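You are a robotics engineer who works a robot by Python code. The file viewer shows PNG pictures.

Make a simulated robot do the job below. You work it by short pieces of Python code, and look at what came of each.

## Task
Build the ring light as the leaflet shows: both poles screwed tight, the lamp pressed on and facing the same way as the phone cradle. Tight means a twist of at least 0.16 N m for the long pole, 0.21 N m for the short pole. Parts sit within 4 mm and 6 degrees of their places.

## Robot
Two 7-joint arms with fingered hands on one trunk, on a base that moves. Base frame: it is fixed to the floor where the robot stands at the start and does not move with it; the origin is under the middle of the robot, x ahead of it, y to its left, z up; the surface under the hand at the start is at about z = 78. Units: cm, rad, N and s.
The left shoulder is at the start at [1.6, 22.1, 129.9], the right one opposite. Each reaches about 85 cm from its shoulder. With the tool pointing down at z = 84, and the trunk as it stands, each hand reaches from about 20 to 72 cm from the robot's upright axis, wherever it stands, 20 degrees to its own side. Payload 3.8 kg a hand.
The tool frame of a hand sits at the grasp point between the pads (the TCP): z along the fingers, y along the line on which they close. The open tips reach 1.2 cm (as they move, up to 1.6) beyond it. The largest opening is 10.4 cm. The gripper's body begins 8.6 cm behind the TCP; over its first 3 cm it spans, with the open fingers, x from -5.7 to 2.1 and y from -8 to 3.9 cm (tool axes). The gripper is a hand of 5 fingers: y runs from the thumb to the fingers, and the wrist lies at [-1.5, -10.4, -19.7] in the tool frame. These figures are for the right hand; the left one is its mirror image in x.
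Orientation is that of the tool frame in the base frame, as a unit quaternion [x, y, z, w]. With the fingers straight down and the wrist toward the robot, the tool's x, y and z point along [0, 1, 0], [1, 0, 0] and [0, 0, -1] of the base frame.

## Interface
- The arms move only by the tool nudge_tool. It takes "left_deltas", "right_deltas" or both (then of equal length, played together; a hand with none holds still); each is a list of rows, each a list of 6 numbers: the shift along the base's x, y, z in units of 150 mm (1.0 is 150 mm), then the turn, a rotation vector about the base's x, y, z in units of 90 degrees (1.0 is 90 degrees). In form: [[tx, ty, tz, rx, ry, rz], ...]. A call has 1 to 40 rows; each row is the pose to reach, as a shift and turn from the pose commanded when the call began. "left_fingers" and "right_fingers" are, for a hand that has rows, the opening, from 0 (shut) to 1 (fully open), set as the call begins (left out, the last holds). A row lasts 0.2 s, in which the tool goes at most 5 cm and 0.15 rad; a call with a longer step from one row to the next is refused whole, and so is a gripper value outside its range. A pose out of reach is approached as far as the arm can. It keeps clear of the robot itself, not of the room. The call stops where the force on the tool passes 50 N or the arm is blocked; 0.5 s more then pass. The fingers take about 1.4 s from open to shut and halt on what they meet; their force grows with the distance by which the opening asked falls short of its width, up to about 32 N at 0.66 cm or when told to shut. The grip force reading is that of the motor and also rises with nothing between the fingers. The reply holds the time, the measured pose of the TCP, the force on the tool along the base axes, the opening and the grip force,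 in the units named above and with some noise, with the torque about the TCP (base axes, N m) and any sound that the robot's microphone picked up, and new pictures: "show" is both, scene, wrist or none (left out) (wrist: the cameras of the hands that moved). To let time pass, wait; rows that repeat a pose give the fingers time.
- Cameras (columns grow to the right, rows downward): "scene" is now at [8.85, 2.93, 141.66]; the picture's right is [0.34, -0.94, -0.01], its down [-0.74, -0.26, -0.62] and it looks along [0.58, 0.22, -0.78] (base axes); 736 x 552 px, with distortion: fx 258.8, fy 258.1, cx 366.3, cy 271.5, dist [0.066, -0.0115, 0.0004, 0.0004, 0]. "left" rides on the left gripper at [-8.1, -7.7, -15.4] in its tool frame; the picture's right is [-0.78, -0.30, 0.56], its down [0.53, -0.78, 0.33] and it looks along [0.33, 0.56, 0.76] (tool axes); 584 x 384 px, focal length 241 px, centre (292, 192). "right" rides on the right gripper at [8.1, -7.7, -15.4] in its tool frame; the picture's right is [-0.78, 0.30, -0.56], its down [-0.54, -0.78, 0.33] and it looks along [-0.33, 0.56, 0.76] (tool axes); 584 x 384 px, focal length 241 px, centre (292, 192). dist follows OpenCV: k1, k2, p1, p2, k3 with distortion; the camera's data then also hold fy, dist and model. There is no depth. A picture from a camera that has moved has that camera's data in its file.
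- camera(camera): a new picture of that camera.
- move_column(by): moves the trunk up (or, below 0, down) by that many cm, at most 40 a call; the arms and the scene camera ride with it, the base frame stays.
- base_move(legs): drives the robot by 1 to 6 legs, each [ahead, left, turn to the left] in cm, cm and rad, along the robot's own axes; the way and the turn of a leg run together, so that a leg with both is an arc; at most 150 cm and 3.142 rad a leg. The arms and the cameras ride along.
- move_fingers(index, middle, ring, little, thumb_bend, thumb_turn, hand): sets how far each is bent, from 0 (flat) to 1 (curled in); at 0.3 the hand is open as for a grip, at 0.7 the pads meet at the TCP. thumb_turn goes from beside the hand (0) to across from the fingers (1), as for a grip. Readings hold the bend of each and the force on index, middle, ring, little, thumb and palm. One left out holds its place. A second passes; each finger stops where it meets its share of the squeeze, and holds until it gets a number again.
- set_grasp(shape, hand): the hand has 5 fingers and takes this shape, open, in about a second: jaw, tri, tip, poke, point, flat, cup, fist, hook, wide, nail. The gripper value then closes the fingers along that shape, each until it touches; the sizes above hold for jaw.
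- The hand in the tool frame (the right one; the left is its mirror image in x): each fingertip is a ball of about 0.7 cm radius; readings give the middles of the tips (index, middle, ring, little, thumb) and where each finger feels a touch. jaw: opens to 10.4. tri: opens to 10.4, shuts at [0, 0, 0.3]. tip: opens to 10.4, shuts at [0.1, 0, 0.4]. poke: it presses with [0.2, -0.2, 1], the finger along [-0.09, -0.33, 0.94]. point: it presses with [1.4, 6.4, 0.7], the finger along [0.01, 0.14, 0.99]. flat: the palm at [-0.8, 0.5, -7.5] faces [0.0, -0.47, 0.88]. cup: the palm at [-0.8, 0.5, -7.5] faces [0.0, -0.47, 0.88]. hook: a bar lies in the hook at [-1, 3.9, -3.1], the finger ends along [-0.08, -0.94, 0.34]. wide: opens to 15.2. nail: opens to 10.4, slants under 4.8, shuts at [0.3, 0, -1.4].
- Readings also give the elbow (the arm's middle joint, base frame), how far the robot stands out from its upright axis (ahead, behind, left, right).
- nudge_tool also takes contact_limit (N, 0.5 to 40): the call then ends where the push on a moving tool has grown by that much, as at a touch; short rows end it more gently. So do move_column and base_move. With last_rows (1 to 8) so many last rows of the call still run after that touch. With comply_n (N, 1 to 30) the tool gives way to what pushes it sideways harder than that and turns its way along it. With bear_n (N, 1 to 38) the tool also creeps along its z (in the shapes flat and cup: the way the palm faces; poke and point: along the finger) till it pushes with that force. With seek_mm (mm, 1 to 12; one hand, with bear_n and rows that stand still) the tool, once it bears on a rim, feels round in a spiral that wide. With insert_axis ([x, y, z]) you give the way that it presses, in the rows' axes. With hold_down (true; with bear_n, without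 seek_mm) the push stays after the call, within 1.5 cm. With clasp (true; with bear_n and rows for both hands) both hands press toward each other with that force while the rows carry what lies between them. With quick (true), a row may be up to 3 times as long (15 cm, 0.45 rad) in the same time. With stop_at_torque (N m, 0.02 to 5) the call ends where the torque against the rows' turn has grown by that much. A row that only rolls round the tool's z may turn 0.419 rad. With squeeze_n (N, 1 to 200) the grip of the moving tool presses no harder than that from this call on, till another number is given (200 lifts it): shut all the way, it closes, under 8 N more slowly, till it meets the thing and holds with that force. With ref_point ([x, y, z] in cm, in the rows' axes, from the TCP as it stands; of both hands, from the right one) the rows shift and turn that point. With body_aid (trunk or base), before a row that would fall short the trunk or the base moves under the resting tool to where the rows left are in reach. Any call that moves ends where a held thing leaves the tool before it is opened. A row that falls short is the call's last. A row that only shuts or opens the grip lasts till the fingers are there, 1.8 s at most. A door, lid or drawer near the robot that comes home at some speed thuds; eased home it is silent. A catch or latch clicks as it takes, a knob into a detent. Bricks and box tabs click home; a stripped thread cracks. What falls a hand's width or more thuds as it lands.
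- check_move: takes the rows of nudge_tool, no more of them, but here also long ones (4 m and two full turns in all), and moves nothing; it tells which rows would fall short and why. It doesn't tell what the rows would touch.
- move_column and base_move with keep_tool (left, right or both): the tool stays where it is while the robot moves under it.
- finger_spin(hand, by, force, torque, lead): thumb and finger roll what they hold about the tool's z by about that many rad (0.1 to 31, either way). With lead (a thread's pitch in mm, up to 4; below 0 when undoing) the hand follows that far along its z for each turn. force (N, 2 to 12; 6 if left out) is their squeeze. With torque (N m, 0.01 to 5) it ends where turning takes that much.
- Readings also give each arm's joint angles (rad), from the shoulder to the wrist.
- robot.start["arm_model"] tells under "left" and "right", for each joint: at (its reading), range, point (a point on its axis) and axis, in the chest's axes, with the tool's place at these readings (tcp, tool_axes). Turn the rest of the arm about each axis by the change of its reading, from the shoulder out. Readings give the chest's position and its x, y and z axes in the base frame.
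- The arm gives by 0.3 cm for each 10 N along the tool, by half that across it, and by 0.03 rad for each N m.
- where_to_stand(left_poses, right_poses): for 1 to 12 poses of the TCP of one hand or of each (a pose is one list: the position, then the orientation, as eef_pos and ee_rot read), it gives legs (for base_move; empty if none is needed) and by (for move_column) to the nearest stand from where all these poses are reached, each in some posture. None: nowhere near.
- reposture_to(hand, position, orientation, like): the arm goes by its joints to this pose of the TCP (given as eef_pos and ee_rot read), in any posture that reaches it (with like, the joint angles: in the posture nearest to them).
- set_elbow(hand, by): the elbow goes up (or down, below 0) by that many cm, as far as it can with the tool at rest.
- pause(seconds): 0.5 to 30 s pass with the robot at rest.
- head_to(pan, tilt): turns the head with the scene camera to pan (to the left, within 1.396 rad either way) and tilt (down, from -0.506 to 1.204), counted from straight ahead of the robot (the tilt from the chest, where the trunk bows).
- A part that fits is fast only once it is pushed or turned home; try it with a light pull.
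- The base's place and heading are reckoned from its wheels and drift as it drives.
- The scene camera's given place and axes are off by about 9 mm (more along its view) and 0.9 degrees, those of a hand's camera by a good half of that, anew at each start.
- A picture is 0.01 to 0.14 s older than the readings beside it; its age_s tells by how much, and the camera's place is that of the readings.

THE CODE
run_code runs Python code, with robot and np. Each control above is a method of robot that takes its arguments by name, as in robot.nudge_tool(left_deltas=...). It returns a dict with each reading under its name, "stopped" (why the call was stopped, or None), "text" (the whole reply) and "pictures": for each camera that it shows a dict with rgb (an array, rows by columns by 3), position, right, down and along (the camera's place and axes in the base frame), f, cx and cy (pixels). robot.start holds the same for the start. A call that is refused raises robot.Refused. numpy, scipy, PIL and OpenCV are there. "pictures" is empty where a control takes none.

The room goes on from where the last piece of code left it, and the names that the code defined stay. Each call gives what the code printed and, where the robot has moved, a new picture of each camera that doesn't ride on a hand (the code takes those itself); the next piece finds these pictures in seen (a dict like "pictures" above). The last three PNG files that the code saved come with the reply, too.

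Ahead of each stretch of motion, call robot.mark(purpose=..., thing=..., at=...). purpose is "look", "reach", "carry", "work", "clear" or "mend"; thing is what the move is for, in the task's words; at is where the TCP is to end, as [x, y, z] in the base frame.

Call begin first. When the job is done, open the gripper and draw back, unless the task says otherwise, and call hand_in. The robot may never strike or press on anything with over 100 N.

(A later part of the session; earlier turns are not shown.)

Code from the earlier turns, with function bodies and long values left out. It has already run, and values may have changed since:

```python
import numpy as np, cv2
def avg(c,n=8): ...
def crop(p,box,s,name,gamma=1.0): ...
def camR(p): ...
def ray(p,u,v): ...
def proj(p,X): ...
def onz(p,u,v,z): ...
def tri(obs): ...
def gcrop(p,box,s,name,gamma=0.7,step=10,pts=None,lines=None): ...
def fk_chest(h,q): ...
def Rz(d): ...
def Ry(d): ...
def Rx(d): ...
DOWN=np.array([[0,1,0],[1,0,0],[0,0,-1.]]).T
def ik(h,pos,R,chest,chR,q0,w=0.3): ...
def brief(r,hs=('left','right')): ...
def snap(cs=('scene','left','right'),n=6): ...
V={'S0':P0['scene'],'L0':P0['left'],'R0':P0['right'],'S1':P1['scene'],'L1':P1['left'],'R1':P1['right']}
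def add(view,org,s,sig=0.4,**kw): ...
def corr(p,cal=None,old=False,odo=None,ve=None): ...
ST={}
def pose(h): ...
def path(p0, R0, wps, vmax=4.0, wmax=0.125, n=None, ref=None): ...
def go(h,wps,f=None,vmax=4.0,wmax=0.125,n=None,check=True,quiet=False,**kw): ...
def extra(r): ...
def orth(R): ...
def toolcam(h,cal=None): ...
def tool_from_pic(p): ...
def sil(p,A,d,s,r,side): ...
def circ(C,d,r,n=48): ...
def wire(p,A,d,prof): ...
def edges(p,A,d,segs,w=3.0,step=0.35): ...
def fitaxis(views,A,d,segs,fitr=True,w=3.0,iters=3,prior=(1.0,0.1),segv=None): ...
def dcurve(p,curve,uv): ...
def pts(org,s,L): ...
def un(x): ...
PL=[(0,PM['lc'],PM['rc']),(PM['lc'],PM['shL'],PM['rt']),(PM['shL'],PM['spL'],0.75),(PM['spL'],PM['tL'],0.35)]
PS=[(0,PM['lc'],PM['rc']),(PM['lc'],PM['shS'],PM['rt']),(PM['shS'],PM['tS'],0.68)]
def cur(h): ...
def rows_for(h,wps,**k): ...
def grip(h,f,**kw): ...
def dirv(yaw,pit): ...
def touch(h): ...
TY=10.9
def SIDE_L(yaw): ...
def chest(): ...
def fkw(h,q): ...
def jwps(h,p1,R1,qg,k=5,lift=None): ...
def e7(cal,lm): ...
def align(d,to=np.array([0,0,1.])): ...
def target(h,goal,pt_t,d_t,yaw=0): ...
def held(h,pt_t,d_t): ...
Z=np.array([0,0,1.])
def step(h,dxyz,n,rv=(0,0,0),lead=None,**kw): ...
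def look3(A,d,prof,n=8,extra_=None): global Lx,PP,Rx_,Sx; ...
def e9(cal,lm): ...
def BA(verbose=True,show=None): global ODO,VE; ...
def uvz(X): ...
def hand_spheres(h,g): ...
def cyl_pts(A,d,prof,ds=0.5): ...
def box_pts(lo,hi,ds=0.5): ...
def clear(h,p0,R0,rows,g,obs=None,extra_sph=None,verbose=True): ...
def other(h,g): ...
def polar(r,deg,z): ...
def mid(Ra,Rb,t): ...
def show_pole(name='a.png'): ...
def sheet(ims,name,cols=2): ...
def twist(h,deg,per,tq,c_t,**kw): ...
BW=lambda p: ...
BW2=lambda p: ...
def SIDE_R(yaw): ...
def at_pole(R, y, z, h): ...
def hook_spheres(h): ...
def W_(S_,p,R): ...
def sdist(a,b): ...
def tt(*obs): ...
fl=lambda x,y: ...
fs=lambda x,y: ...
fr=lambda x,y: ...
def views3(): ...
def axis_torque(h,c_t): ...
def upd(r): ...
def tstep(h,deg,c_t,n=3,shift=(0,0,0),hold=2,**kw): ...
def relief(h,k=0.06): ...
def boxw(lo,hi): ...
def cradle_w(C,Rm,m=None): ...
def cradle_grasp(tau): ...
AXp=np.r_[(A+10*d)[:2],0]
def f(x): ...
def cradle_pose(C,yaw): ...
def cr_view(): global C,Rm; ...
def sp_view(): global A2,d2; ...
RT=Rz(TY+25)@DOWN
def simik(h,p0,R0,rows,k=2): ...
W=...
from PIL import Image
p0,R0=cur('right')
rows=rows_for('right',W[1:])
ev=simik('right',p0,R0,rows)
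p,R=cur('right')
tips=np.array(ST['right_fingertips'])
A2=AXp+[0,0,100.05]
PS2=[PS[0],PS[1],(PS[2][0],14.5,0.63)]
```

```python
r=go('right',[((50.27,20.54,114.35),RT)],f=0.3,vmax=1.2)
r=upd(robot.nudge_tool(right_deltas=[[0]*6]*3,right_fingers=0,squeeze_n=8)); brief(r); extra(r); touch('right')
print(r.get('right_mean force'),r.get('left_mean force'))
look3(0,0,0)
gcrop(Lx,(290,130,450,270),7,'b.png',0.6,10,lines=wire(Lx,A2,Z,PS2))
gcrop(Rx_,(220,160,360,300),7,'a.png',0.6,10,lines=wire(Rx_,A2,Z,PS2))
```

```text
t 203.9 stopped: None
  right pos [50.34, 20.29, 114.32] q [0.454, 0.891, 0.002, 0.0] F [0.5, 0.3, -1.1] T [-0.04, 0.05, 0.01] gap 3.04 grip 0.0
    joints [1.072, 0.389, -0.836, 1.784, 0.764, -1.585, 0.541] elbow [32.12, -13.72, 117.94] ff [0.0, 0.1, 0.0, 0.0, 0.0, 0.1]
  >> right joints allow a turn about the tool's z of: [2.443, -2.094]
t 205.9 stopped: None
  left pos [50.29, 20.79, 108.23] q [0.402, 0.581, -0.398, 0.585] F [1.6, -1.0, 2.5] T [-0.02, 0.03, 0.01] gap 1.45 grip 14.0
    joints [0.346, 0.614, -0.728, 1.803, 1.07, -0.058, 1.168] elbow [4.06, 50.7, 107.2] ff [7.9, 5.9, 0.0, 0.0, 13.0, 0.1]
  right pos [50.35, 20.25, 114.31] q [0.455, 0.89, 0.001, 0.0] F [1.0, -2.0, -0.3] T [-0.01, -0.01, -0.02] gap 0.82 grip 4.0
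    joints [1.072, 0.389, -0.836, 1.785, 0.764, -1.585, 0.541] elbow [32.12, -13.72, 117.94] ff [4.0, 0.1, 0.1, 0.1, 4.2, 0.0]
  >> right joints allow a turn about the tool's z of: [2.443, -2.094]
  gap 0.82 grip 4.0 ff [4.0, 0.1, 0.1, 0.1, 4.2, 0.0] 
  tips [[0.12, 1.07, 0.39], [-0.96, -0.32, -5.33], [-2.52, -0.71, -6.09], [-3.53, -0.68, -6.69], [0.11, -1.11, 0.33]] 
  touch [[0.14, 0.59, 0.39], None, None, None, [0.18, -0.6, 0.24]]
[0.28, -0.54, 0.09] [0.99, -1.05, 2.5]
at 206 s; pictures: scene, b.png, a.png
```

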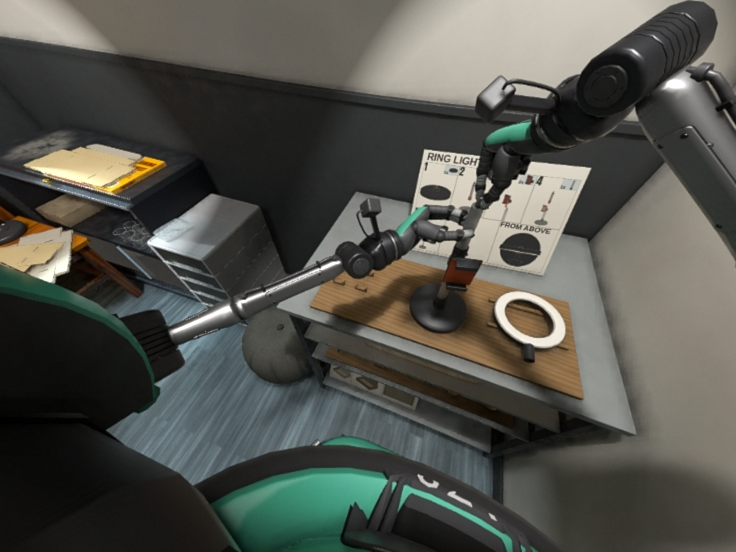

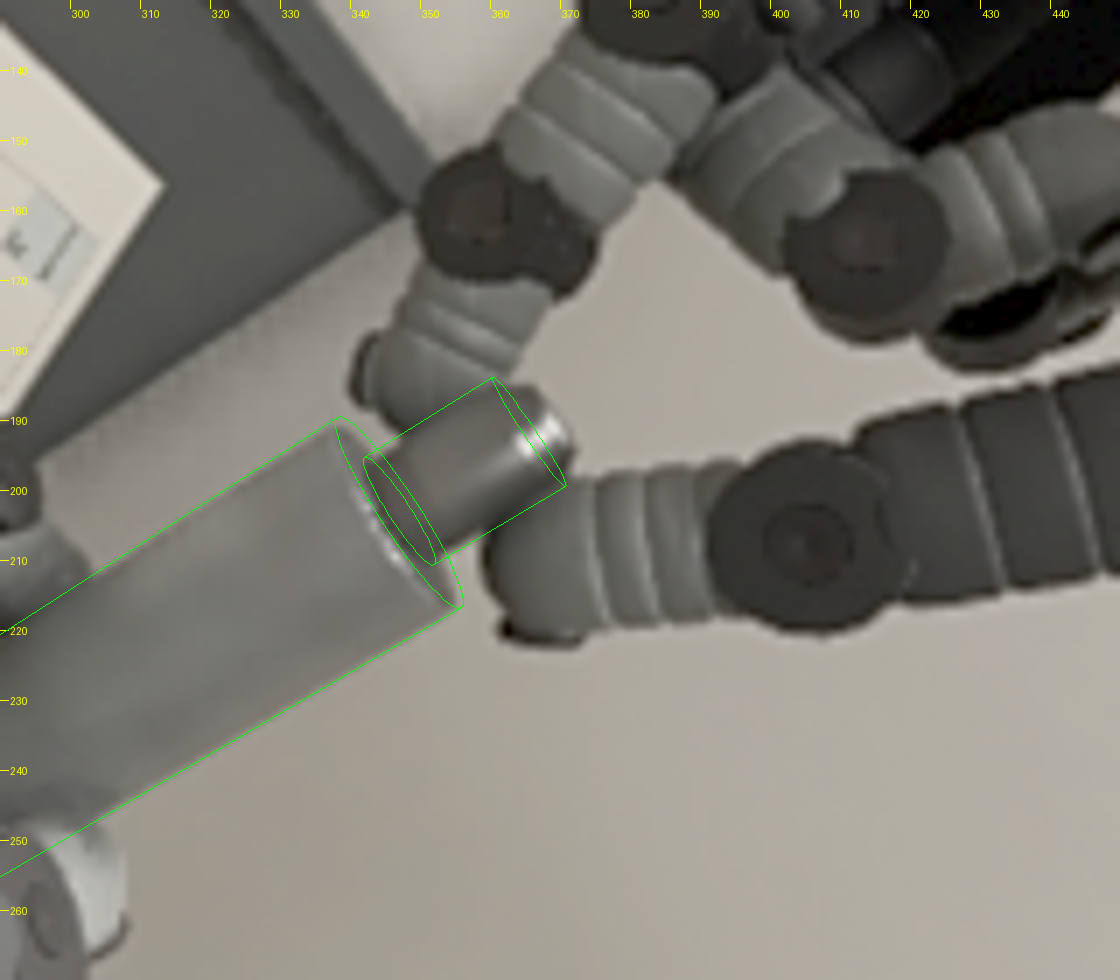

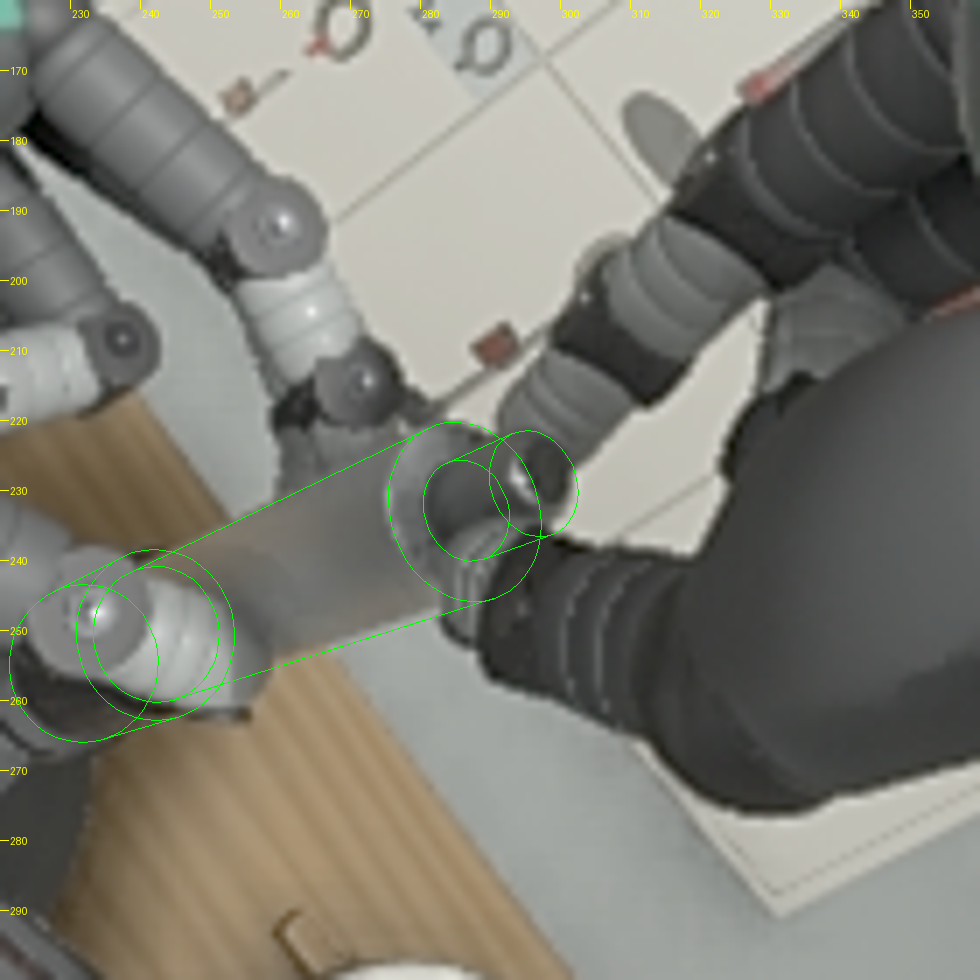

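```python
pL,RL=cur('left'); print(pL)
for tilt in (-45,-35):
    Rp=Rz(TY-50)@Ry(tilt)@DOWN
    W1=[(pL-4.0*RL[:,2],RL),(polar(8.5,108,100),mid(RL,Rp,0.25)),(polar(8.5,122,91),mid(RL,Rp,0.7)),(polar(5.3,130,83.6),Rp)]
    rows=rows_for('left',W1); print(tilt,len(rows)); print(robot.check_move(left_deltas=rows)['text'])
    clear('left',pL,RL,rows,4.0); simik('left',pL,RL,rows)
    print('other',np.round(min(clear('left',pL,RL,rows,4.0,obs={'r':other('right',1)},verbose=False)['r']),1))
```

```text
[ 50.247  20.961 108.118]
-45 16
every row is in reach
left fingertips at the last pose, as now bent (base frame): [[46.5, 22.3, 84.2], [47.6, 23.7, 84.2], [43.8, 28.8, 88.0], [44.2, 30.0, 88.3], [45.2, 24.4, 82.1]]
   base [21.0, 21.5, 20.6, 18.4, 16.5, 15.1, 13.3, 11.8, 10.3, 8.8, 7.2, 5.4, 3.4, 1.3, -0.3, -0.6]
   pole [6.6, 7.6, 7.5, 7.0, 6.7, 6.2, 5.9, 5.5, 5.3, 5.0, 4.7, 4.3, 3.5, 2.6, 1.5, 1.1]
   short [1.2, 3.2, 4.5, 5.4, 5.6, 5.5, 5.5, 5.7, 6.2, 6.8, 7.3, 7.6, 8.1, 8.9, 9.7, 10.0]
   cradle [2.2, 3.0, 3.2, 4.2, 4.9, 5.1, 5.3, 5.1, 5.0, 5.0, 5.4, 5.5, 5.4, 5.7, 6.1, 6.3]
   board [23.4, 23.5, 22.4, 19.8, 17.5, 16.2, 15.3, 14.2, 12.7, 11.1, 9.5, 7.7, 5.8, 3.9, 2.2, 1.6]
elbow V [51.1, 55.6, 55.8, 55.3, 54.8, 53.8, 52.0, 49.3, 48.7] end q [ 0.42  0.62 -1.1   1.34  0.26  0.38  0.42] 0.0
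other 4.1
-35 16
every row is in reach
left fingertips at the last pose, as now bent (base frame): [[46.5, 22.2, 83.9], [47.6, 23.6, 84.0], [44.4, 28.3, 88.8], [44.9, 29.5, 89.1], [45.0, 24.5, 82.3]]
   base [21.0, 21.5, 20.6, 18.5, 16.6, 15.1, 13.4, 11.9, 10.5, 9.0, 7.4, 5.7, 3.8, 1.7, -0.0, -0.7]
   pole [6.6, 7.6, 7.4, 6.9, 6.6, 6.1, 5.7, 5.3, 5.0, 4.8, 4.5, 4.0, 3.3, 2.3, 1.2, 0.9]
   short [1.2, 3.3, 4.5, 5.3, 5.5, 5.4, 5.4, 5.7, 6.1, 6.6, 6.8, 7.0, 7.6, 8.1, 8.6, 9.0]
   cradle [2.2, 3.0, 3.2, 4.3, 5.0, 5.3, 5.1, 4.9, 4.9, 5.0, 5.3, 5.2, 5.1, 5.0, 5.2, 5.4]
   board [23.4, 23.5, 22.5, 20.1, 18.0, 16.8, 15.9, 14.3, 12.8, 11.3, 9.7, 7.9, 6.1, 4.2, 2.6, 1.9]
elbow V [51.2, 55.8, 56.1, 55.9, 55.5, 54.8, 53.2, 50.6, 50.0] end q [ 0.52  0.68 -1.2   1.46  0.17  0.13  0.59] 0.0
other 4.1
at 206 s; pictures: scene
```

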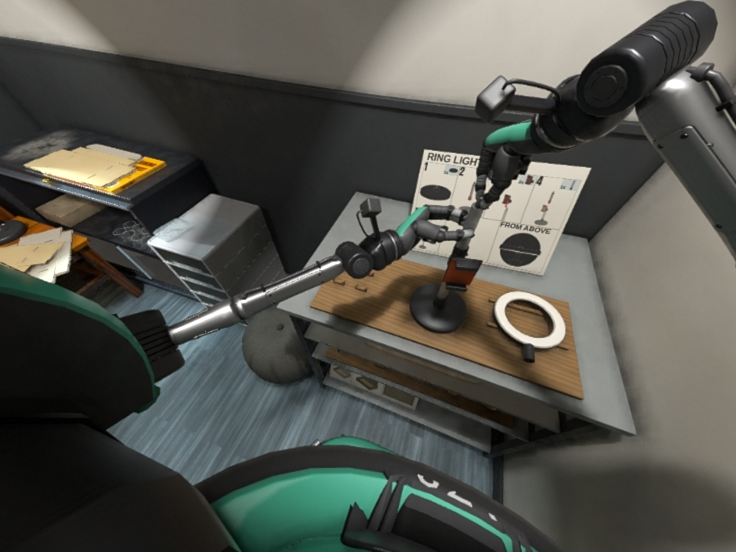

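```python
Rp=Rz(TY-50)@Ry(-45)@DOWN
robot.mark(purpose='clear',thing='short pole',at=list(pL-4.5*RL[:,2]))
rows=[[0]*6]*2+rows_for('left',[(pL-4.5*RL[:,2],RL)],vmax=2.0)
r=upd(robot.nudge_tool(left_deltas=rows,left_fingers=0.38)); brief(r); extra(r)
if r['stopped'] is None and r['right_finger_gap']>0.5:
    robot.mark(purpose='reach',thing='base',at=list(polar(5.3,130,83.3)))
    r=go('left',[(polar(8.5,108,100),mid(RL,Rp,0.25)),(polar(8.5,122,91),mid(RL,Rp,0.7)),(polar(5.3,130,84.2),Rp)],f=0.02)
    touch('left'); touch('right')
    if r and r['stopped'] is None:
        robot.mark(purpose='work',thing='base',at=list(polar(5.3,130,83.1)))
        r=upd(robot.nudge_tool(left_deltas=[[0]*6]*8,bear_n=12,insert_axis=[0,0,-1],hold_down=True)); brief(r); extra(r); touch('left'); print(r.get('left_mean force'))
```

```text
t 208.7 stopped: None
  left pos [48.58, 25.1, 108.03] q [0.402, 0.582, -0.398, 0.584] F [-0.8, 0.1, -0.2] T [-0.01, -0.02, -0.01] gap 3.94 grip 0.0
    joints [0.442, 0.848, -0.887, 1.848, 1.147, 0.105, 1.272] elbow [3.5, 55.98, 111.86] ff [0.0, 0.0, 0.1, 0.0, 0.0, 0.1]
  right pos [50.36, 20.27, 114.32] q [0.455, 0.891, 0.001, -0.001] F [0.6, -1.1, -0.4] T [-0.01, 0.01, -0.05] gap 0.82 grip 3.7
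    joints [1.072, 0.389, -0.836, 1.785, 0.764, -1.585, 0.541] elbow [32.12, -13.72, 117.94] ff [3.4, 0.1, 0.0, 0.0, 3.4, 0.0]
  >> left joints allow a turn about the tool's z of: [6.283, -2.967]
t 212.2 stopped: None
  left pos [46.4, 23.67, 84.05] q [0.835, 0.397, 0.162, 0.344] F [0.0, -0.1, -0.2] T [-0.01, -0.02, 0.03] gap 0.14 grip 0.0
    joints [0.442, 0.639, -1.126, 1.368, 0.318, 0.358, 0.382] elbow [5.71, 51.27, 107.84] ff [0.0, 0.1, 0.0, 0.0, 0.0, 0.0]
  >> left joints allow a turn about the tool's z of: [4.538, -0.873]
  gap 0.14 grip 0.0 ff [0.0, 0.1, 0.0, 0.0, 0.0, 0.0] 
  tips [[-0.84, 0.75, 0.35], [0.79, 0.76, 0.39], [2.56, -0.71, -5.52], [3.63, -0.73, -6.16], [0.01, -0.88, 0.37]] 
  touch None
  gap 0.75 grip 5.0 ff [3.6, 0.0, 0.1, 0.1, 4.5, 0.0] 
  tips [[0.12, 1.07, 0.39], [-0.89, -0.25, -5.54], [-2.56, -0.44, -6.38], [-3.7, -0.65, -6.9], [0.13, -1.08, 0.26]] 
  touch [[0.26, 0.61, 0.4], None, None, None, [0.21, -0.52, 0.27]]
t 214.4 stopped: None
  left pos [46.5, 23.69, 82.9] q [0.833, 0.396, 0.163, 0.35] F [-1.4, 1.0, 12.8] T [-0.05, 0.06, 0.02] gap 0.33 grip 0.0
    joints [0.445, 0.602, -1.136, 1.293, 0.311, 0.412, 0.384] elbow [6.0, 50.26, 107.37] ff [0.1, 0.1, 0.1, 0.0, 12.6, 0.0]
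  right pos [50.37, 20.15, 114.45] q [0.455, 0.891, 0.001, 0.0] F [1.6, -1.9, -0.1] T [0.02, -0.02, 0.01] gap 0.79 grip 6.0
    joints [1.07, 0.389, -0.836, 1.785, 0.764, -1.583, 0.541] elbow [32.01, -13.69, 117.73] ff [6.2, 0.0, 0.1, 0.0, 6.0, 0.0]
  >> left joints allow a turn about the tool's z of: [4.363, -0.873]
  gap 0.33 grip 0.0 ff [0.1, 0.1, 0.1, 0.0, 12.6, 0.0] 
  tips [[-0.84, 0.75, 0.35], [0.79, 0.76, 0.39], [2.56, -0.71, -5.52], [3.63, -0.73, -6.16], [0.02, -0.32, 0.1]] 
  touch [None, None, None, None, [-0.42, -0.59, 1.07]]
[-1.88, 1.36, 7.18]
at 215 s; pictures: scene
```

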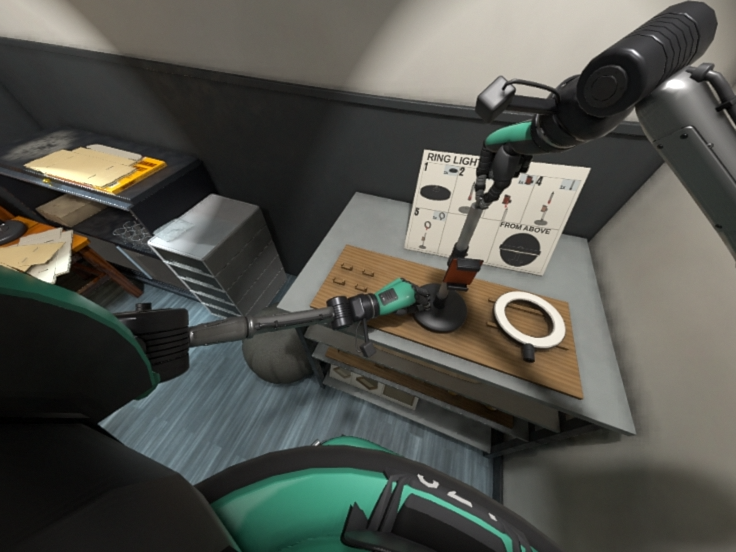

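```python
look3(0,0,0); A=AXp+[0,0,82.6]
print(cur('right')[0],np.mean([cur('right')[0] for i in range(8)],0))
gcrop(Sx,(420,185,510,335),7,'c.png',0.6,10,lines=wire(Sx,A2,Z,PS2)+wire(Sx,A,Z,PL))
gcrop(Rx_,(190,190,330,310),8,'a.png',0.6,10,lines=wire(Rx_,A2,Z,PS2)+wire(Rx_,A,Z,PL))
gcrop(Lx,(200,0,584,384),3,'b.png',0.6,20,lines=wire(Lx,A2,Z,PS2)+wire(Lx,A,Z,PL))
```

```text
[ 50.218  20.337 114.59 ] [ 50.218  20.337 114.59 ]
at 215 s; pictures: c.png, a.png, b.png
```

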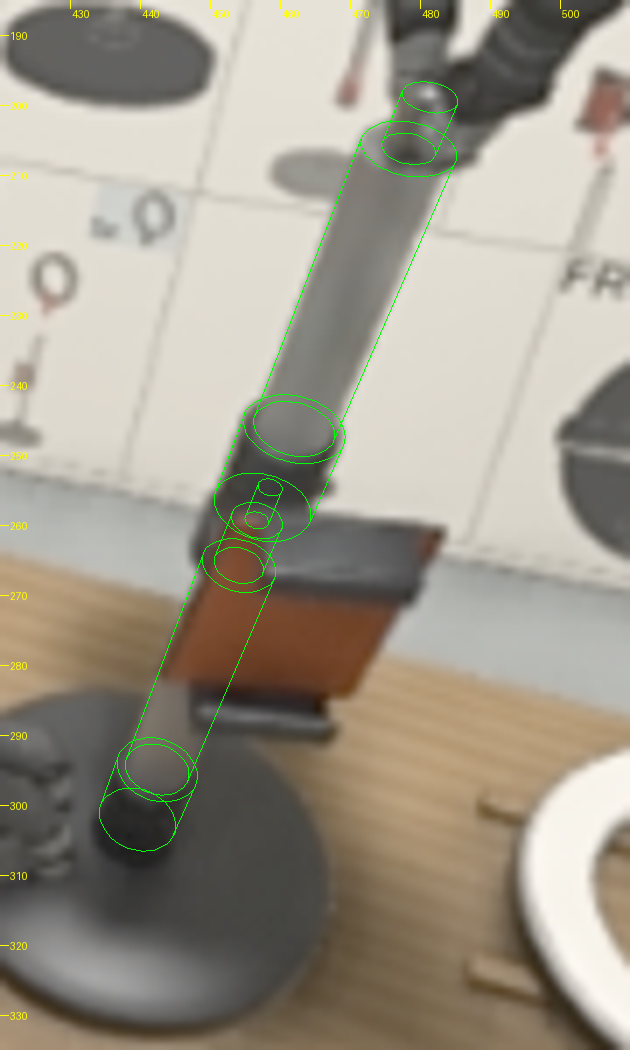

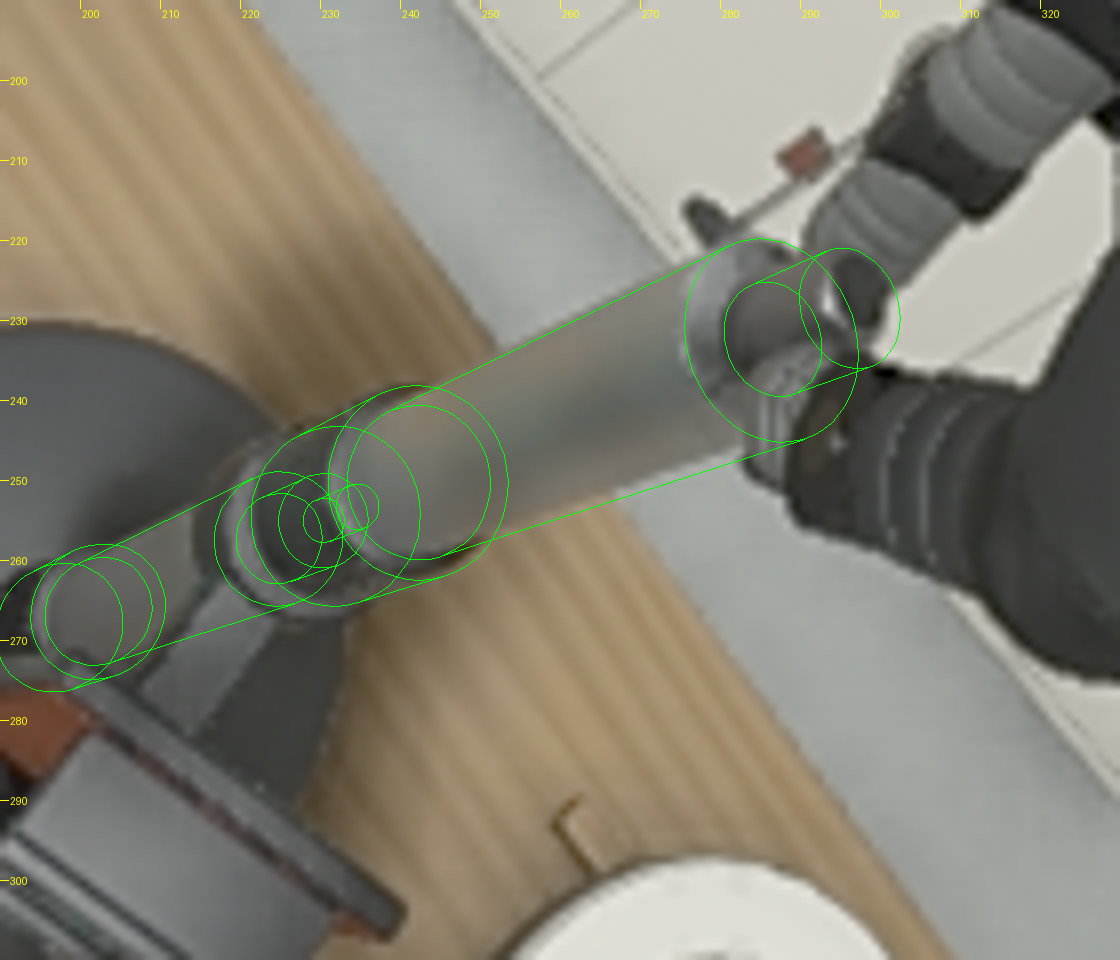

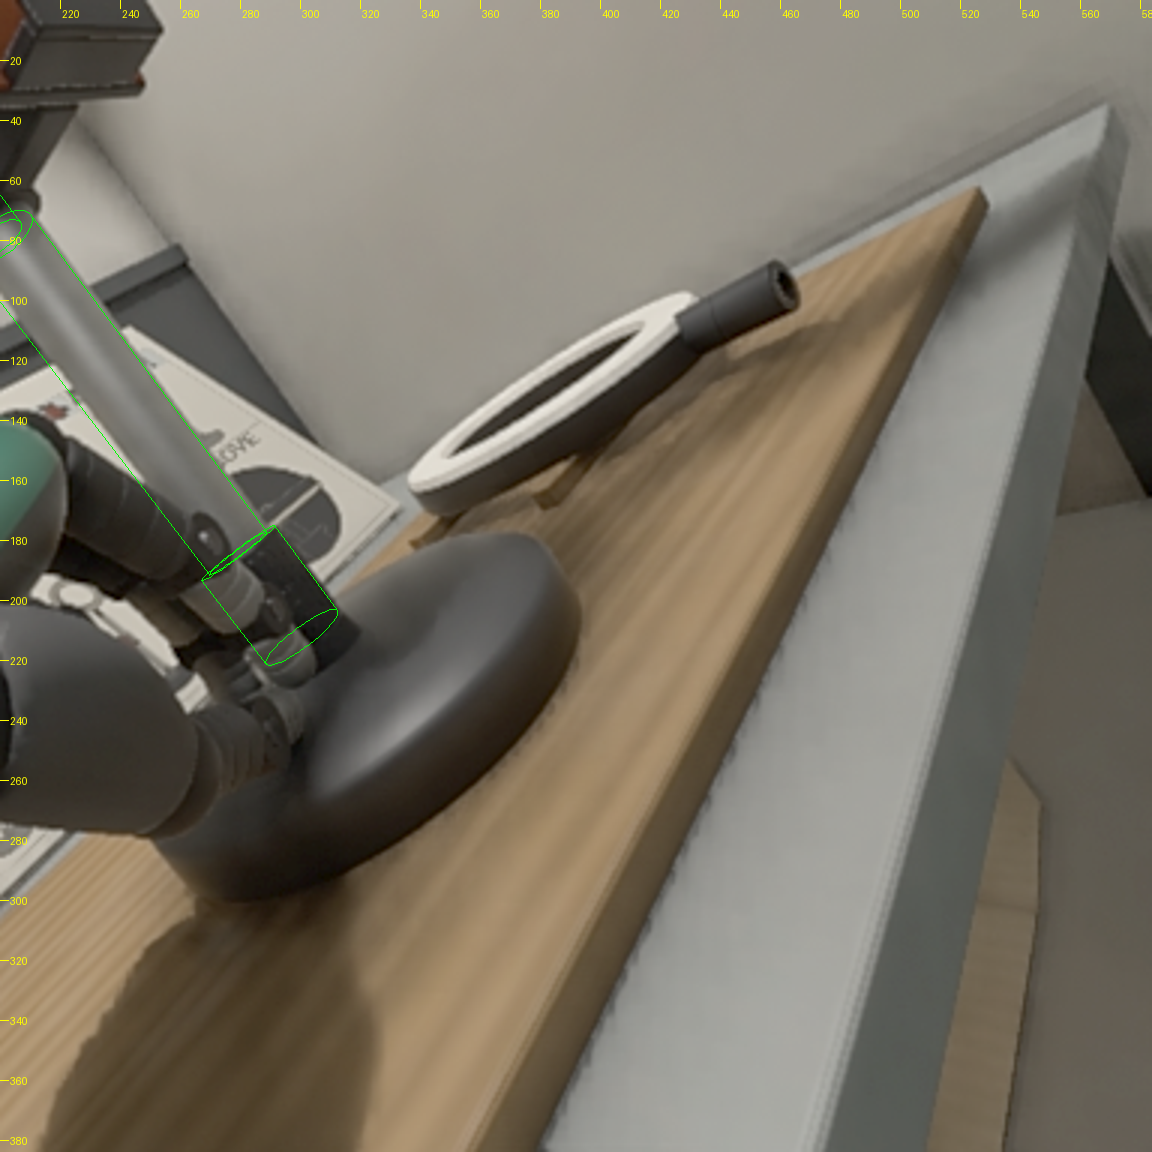

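```python
V['L12']=PP['left']; V['R12']=PP['right']
robot.mark(purpose='work',thing='short pole',at=[50.3,20.4,113.9])
r=upd(robot.finger_spin(hand='right',by=6.5,force=7,torque=0.05,lead=2.5)); brief(r); extra(r); touch('right')
look3(0,0,0)
gcrop(Sx,(430,185,510,300),9,'c.png',0.6,10,lines=wire(Sx,A2,Z,PS2))
gcrop(Rx_,(190,190,330,310),8,'a.png',0.6,10,lines=wire(Rx_,A2,Z,PS2))
gcrop(Lx,(100,0,280,130),6,'b.png',0.5,10,lines=wire(Lx,A2,Z,PS2))
```

```text
t 235.2 stopped: None
  left pos [46.45, 23.75, 83.22] q [0.833, 0.396, 0.163, 0.351] F [-0.7, 0.3, 12.2] T [-0.05, 0.06, 0.03] gap 0.32 grip 0.0
    joints [0.443, 0.611, -1.133, 1.312, 0.311, 0.4, 0.384] elbow [5.69, 50.29, 107.16] ff [0.0, 0.0, 0.1, 0.0, 12.3, 0.1]
  right pos [50.15, 20.07, 114.28] q [0.451, 0.892, 0.002, 0.001] F [-1.1, 0.0, 0.4] T [0.0, 0.01, 0.02] gap 1.27 grip 0.1
    joints [1.066, 0.393, -0.838, 1.787, 0.764, -1.578, 0.534] elbow [31.71, -13.72, 117.75] ff [0.0, 0.0, 0.0, 0.0, 0.1, 0.0]
  >> fingers rolled: 6.754
  >> strokes: 10
  gap 1.27 grip 0.1 ff [0.0, 0.0, 0.0, 0.0, 0.1, 0.0] 
  tips [[0.62, 1.42, 0.37], [-0.84, -0.28, -5.02], [-2.55, -0.49, -5.92], [-3.71, -0.66, -6.53], [-0.56, -1.31, 0.27]] 
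  touch None
at 235 s; pictures: scene, c.png, a.png, b.png
```

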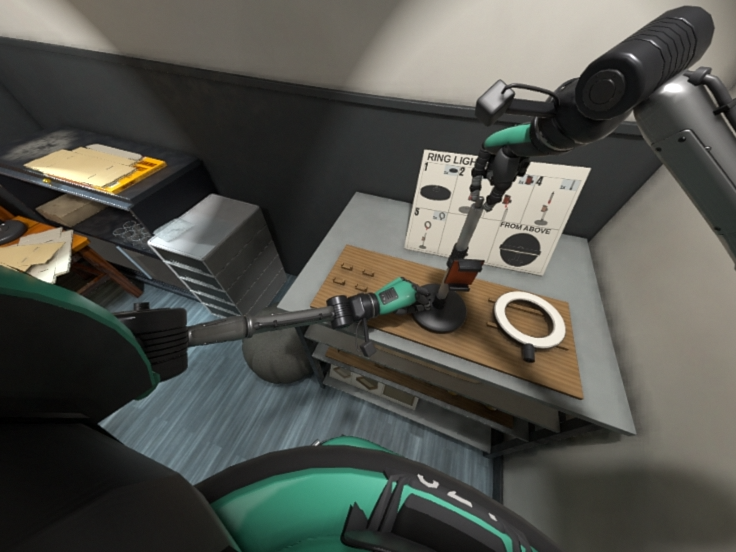

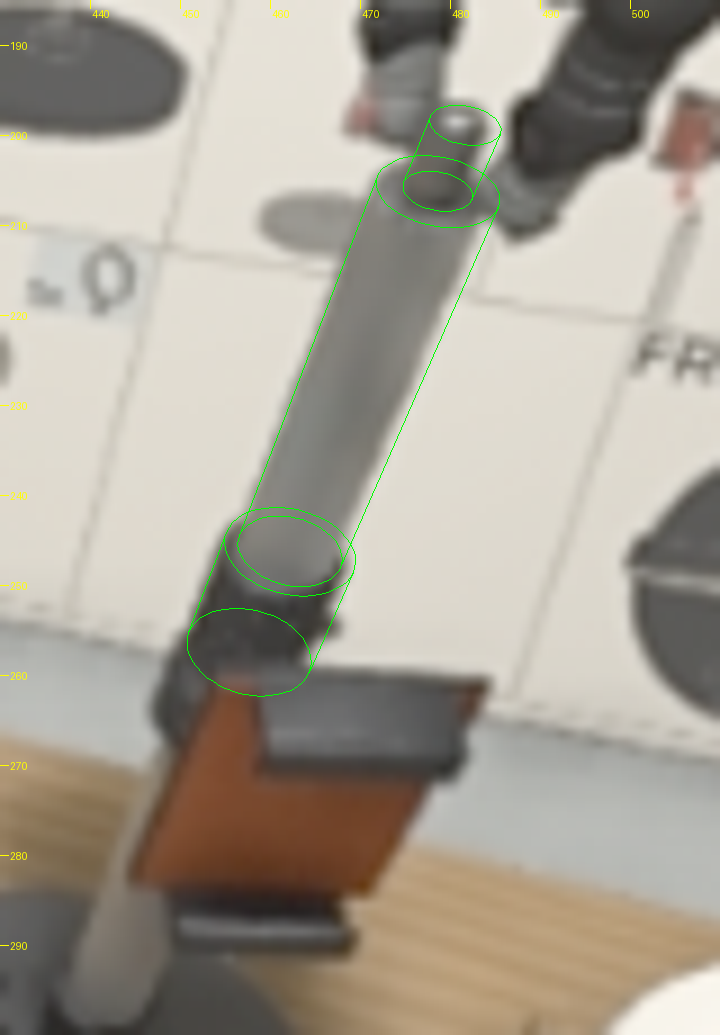

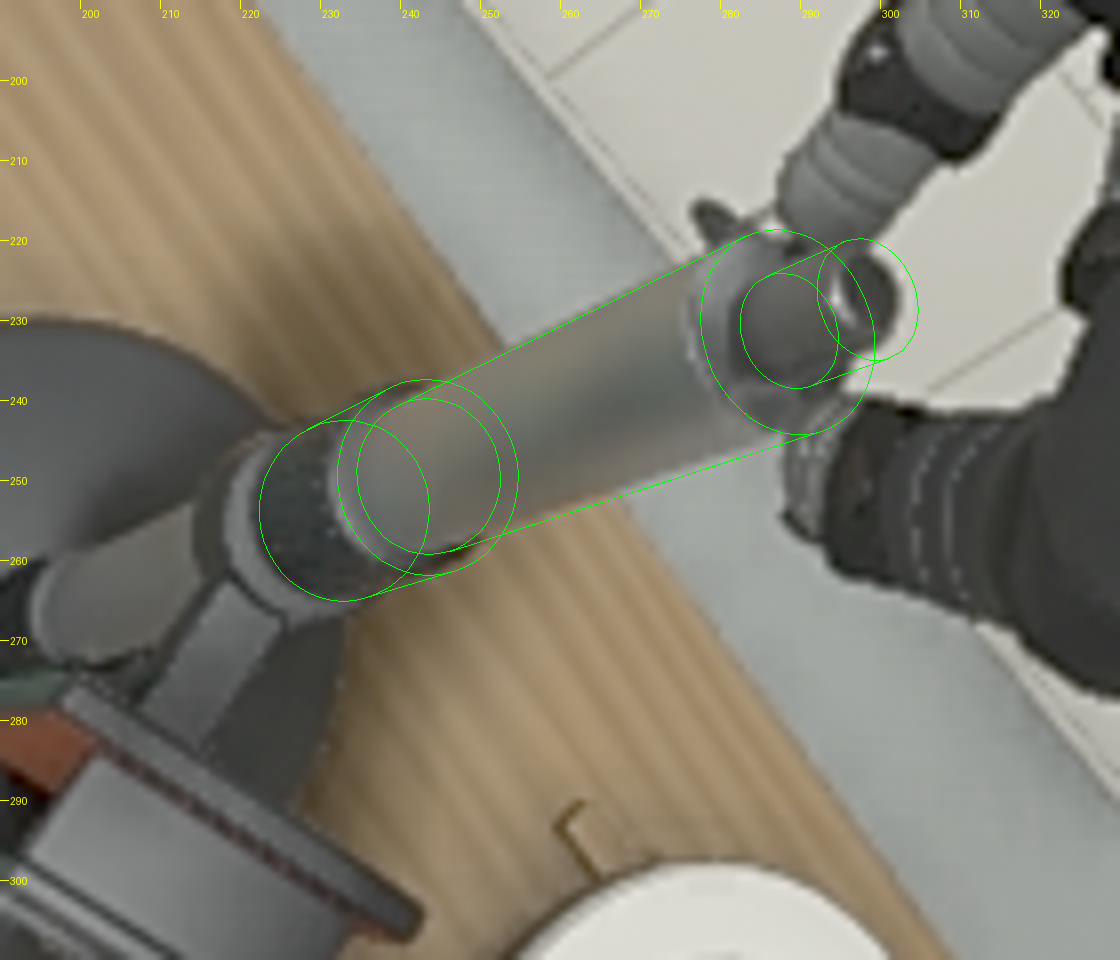

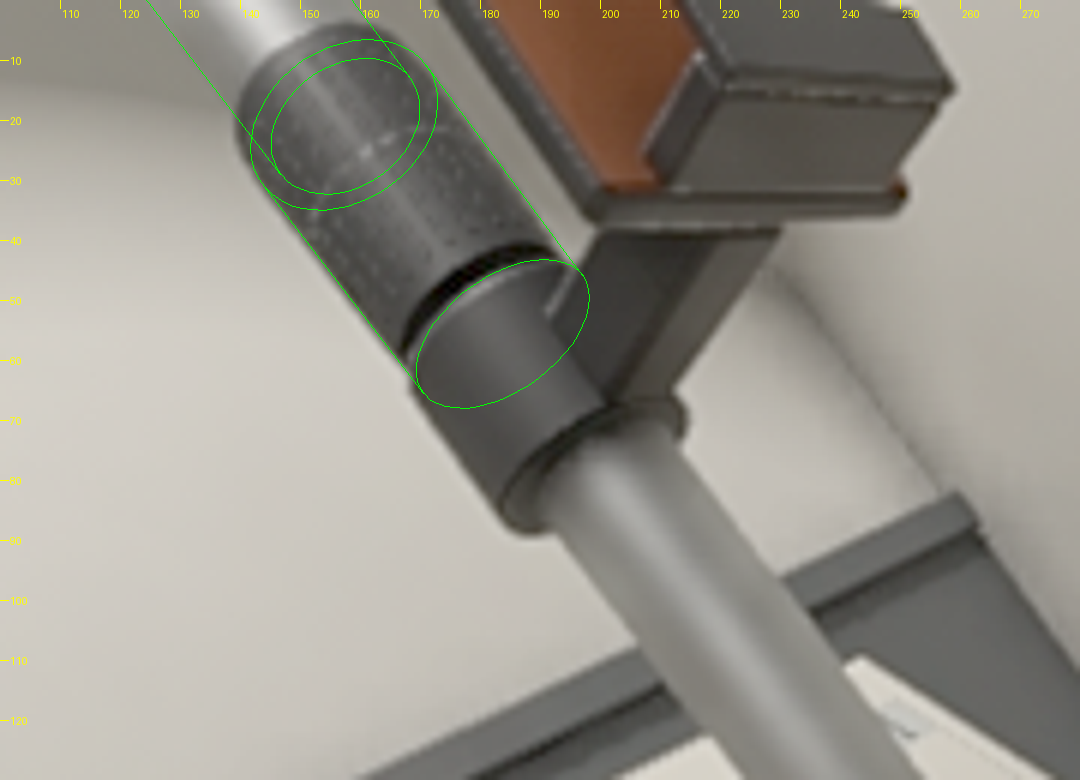

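```python
a=gcrop(corr(V['L12']),(125,0,225,100),7,'a.png',0.45,10)
b=gcrop(Lx,(125,0,225,100),7,'b.png',0.45,10)
im=Image.new('RGB',(1400,700)); im.paste(a,(0,0)); im.paste(b,(700,0)); im.save('c.png')
import os; os.remove('a.png'); os.remove('b.png')
print(proj(Lx,np.array([AXp+[0,0,100],AXp+[0,0,101]])), cur('right')[0], cur('left')[0],V['L12']['position'],PP['left']['position'])
print(ST['chest position'],ST['chest axes'],ST['robot x, y, heading'])
```

```text
[[184.608  56.658]
 [176.855  46.434]] [ 50.185  20.325 114.301] [46.389 23.806 83.309] [28.68 27.72 88.21] [28.59 27.87 88.67]
[-2.8, 11.46, 129.97] [[0.9819, 0.1884, -0.0197], [-0.1885, 0.9821, 0.0], [0.0193, 0.0038, 0.9998]] [-0.06, 12.18, 0.19]
at 235 s; pictures: c.png
```

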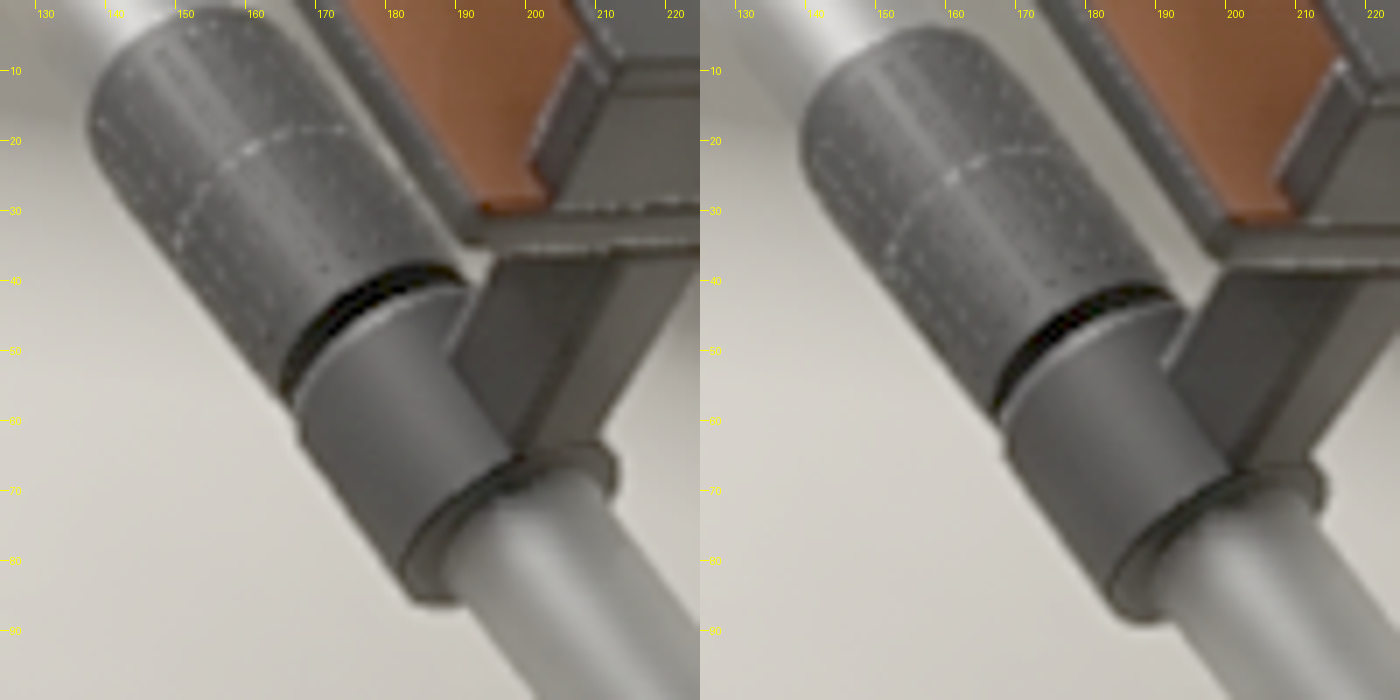

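```python
from scipy.ndimage import map_coordinates
def prof_gap(cam,r=1.41,z0=97,z1=104.5,angs=(-25,-15,-5)):
    c=np.array(cam['position']); v=c-AXp; v[2]=0; v/=np.linalg.norm(v)
    zs=np.arange(z0,z1,0.02); out=[]
    g=cam['rgb'].astype(float).mean(2)
    for a in angs:
        u=Rz(a)@v; P=np.array([AXp+u*r+[0,0,z] for z in zs]); q=proj(cam,P)
        out.append(map_coordinates(g,[q[:,1],q[:,0]],order=3))
    return zs,np.mean(out,0)
import PIL.ImageDraw as ImageDraw
def plot(curves,name):
    im=Image.new('RGB',(1400,600),'white'); d=ImageDraw.Draw(im); cols=['red','blue','green','black','orange','purple']
    x0,x1=curves[0][0][0],curves[0][0][-1]
    for k in np.arange(np.ceil(x0*2)/2,x1,0.5):
        X=(k-x0)/(x1-x0)*1400; d.line([(X,0),(X,600)],fill=(220,220,220)); d.text((X+2,2),'%.1f'%k,fill='black')
    mx=max(c[1].max() for c in curves)
    for (x,y),c in zip(curves,cols): d.line([((a-x0)/(x1-x0)*1400,590-b/mx*570) for a,b in zip(x,y)],fill=c,width=2)
    im.save(name)
V['L13']=PP['left']
plot([prof_gap(corr(V['L12'])),prof_gap(Lx)],'p.png')
```

```text
at 235 s; pictures: p.png
```

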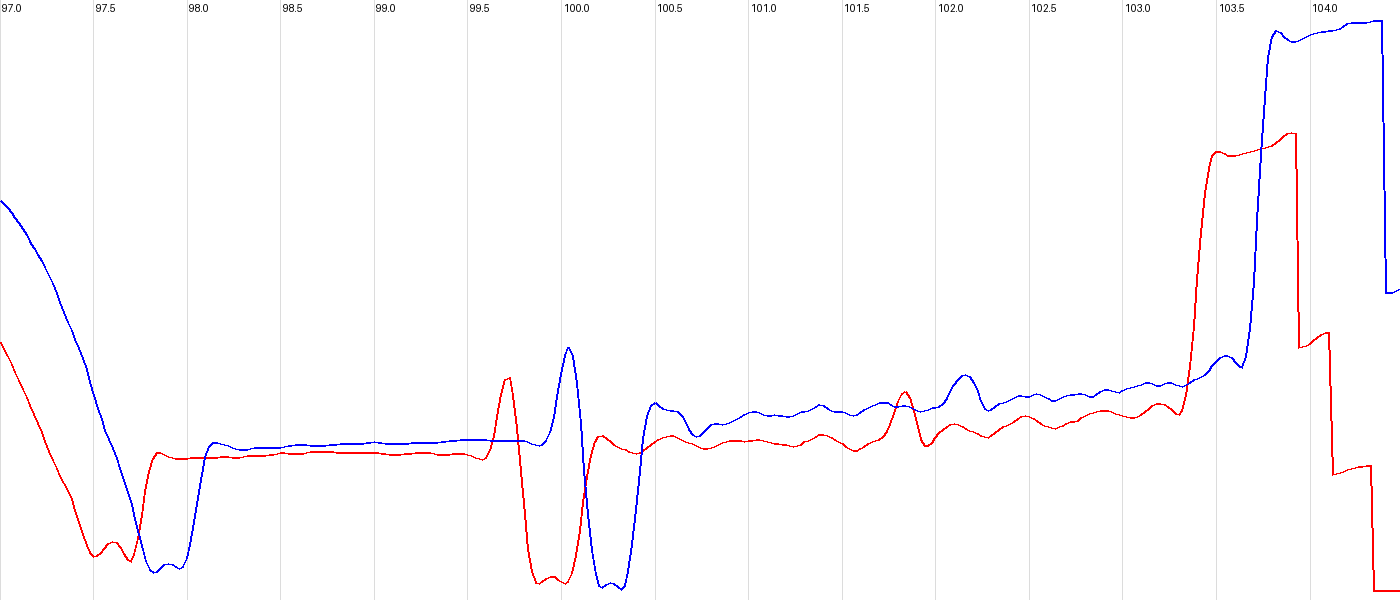

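```python
import cv2
def flow(a,b,pts,w=10):
    ga=cv2.cvtColor(a['rgb'],cv2.COLOR_RGB2GRAY); gb=cv2.cvtColor(b['rgb'],cv2.COLOR_RGB2GRAY)
    p=np.array(pts,np.float32).reshape(-1,1,2)
    q,s,e=cv2.calcOpticalFlowPyrLK(ga,gb,p,None,winSize=(2*w+1,2*w+1),maxLevel=2)
    return (q-p).reshape(-1,2).round(2)
a,b=corr(V['L12']),corr(V['L13'])
pts=[(462,95),(526,65),(570,38),(375,182),(270,298),(318,212),(185,85),(260,82)]
print(flow(a,b,pts))
for (u,v),z in zip(pts[:3],(81.3,79,78.2)):
    X=onz(a,u,v,z); print(X,proj(b,X)-[u,v])
for X in (AXp+[0,0,82],AXp+[0,0,97.6]): print(proj(b,X)-proj(a,X))
im=Image.new('RGB',(1168,1536)); 
for i,c in enumerate((a,b)): im.paste(Image.fromarray((255*(c['rgb']/255)**0.6).astype(np.uint8)).resize((1168,768),Image.LANCZOS),(0,768*i))
im.save('c.png')
```

```text
[[0.78 1.96]
 [0.62 1.86]
 [0.47 1.9 ]
 [0.97 2.47]
 [0.5  3.67]
 [1.14 2.43]
 [0.95 2.46]
 [0.38 0.54]]
[46.527 -1.717 81.3  ] [[2.214 2.464]]
[ 44.969 -12.055  79.   ] [[1.785 2.234]]
[ 43.108 -18.942  78.2  ] [[1.607 2.182]]
[[3.826 2.3  ]]
[[4.985 4.014]]
at 235 s; pictures: c.png
```

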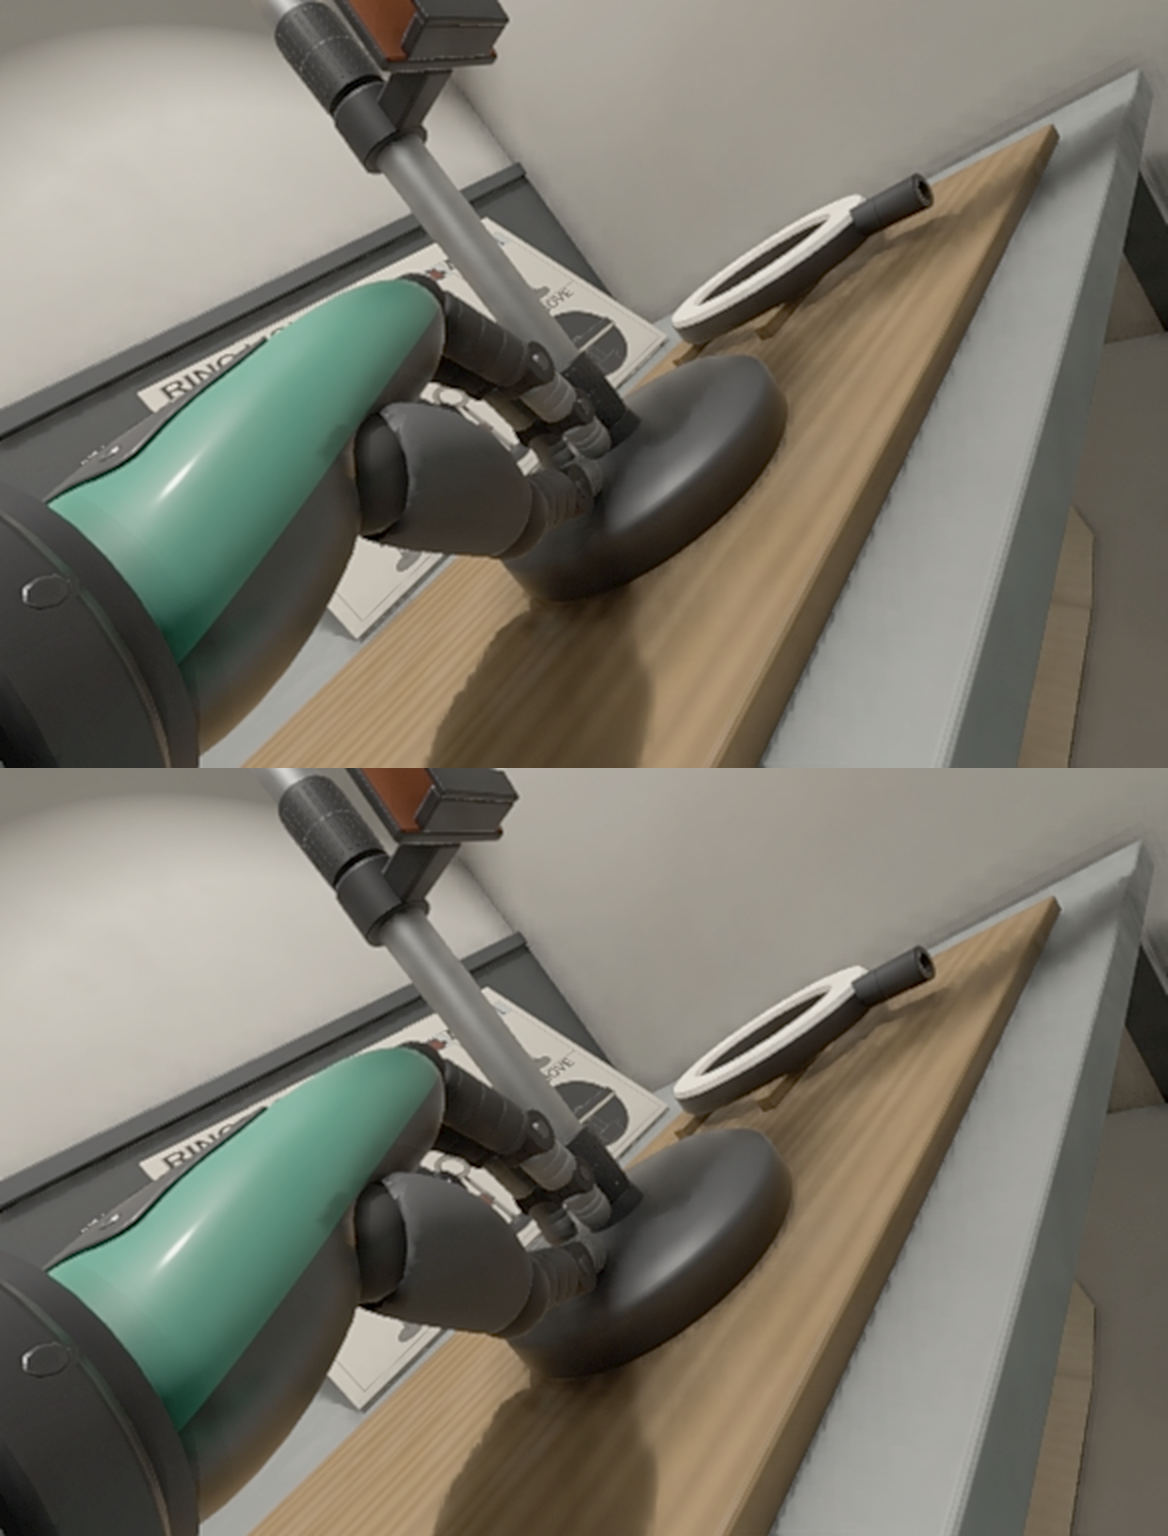

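```python
def unwrap(cam,r,z0,z1,dz=0,amax=80,s=60):
    c=np.array(cam['position']); v=c-AXp; v[2]=0; v/=np.linalg.norm(v)
    zs=np.arange(z1,z0,-1/s); an=np.arange(-amax,amax,np.degrees(1/s/r))
    U=np.array([Rz(a)@v for a in an])*r+AXp
    P=U[None,:,:]+np.c_[np.zeros((len(zs),2)),zs+dz][:,None,:]
    q=proj(cam,P.reshape(-1,3)); g=cam['rgb'].astype(float).mean(2)
    I=map_coordinates(g,[q[:,1],q[:,0]],order=3).reshape(len(zs),len(an))
    return I
from scipy.ndimage import gaussian_filter
def hp(I,s=14): 
    J=I-gaussian_filter(I,s); return np.clip(128+J*14,0,255).astype(np.uint8)
ims=[]
for cam,dz in((a,0),(b,0.31)):
    ims.append(np.vstack([hp(unwrap(cam,1.41,99.5,103.8,dz,s=120),20),hp(unwrap(cam,1.41,81.8,86.2,dz,s=120),20)]))
Image.fromarray(np.hstack(ims)).save('c.png')
```

```text
at 235 s; pictures: c.png
```

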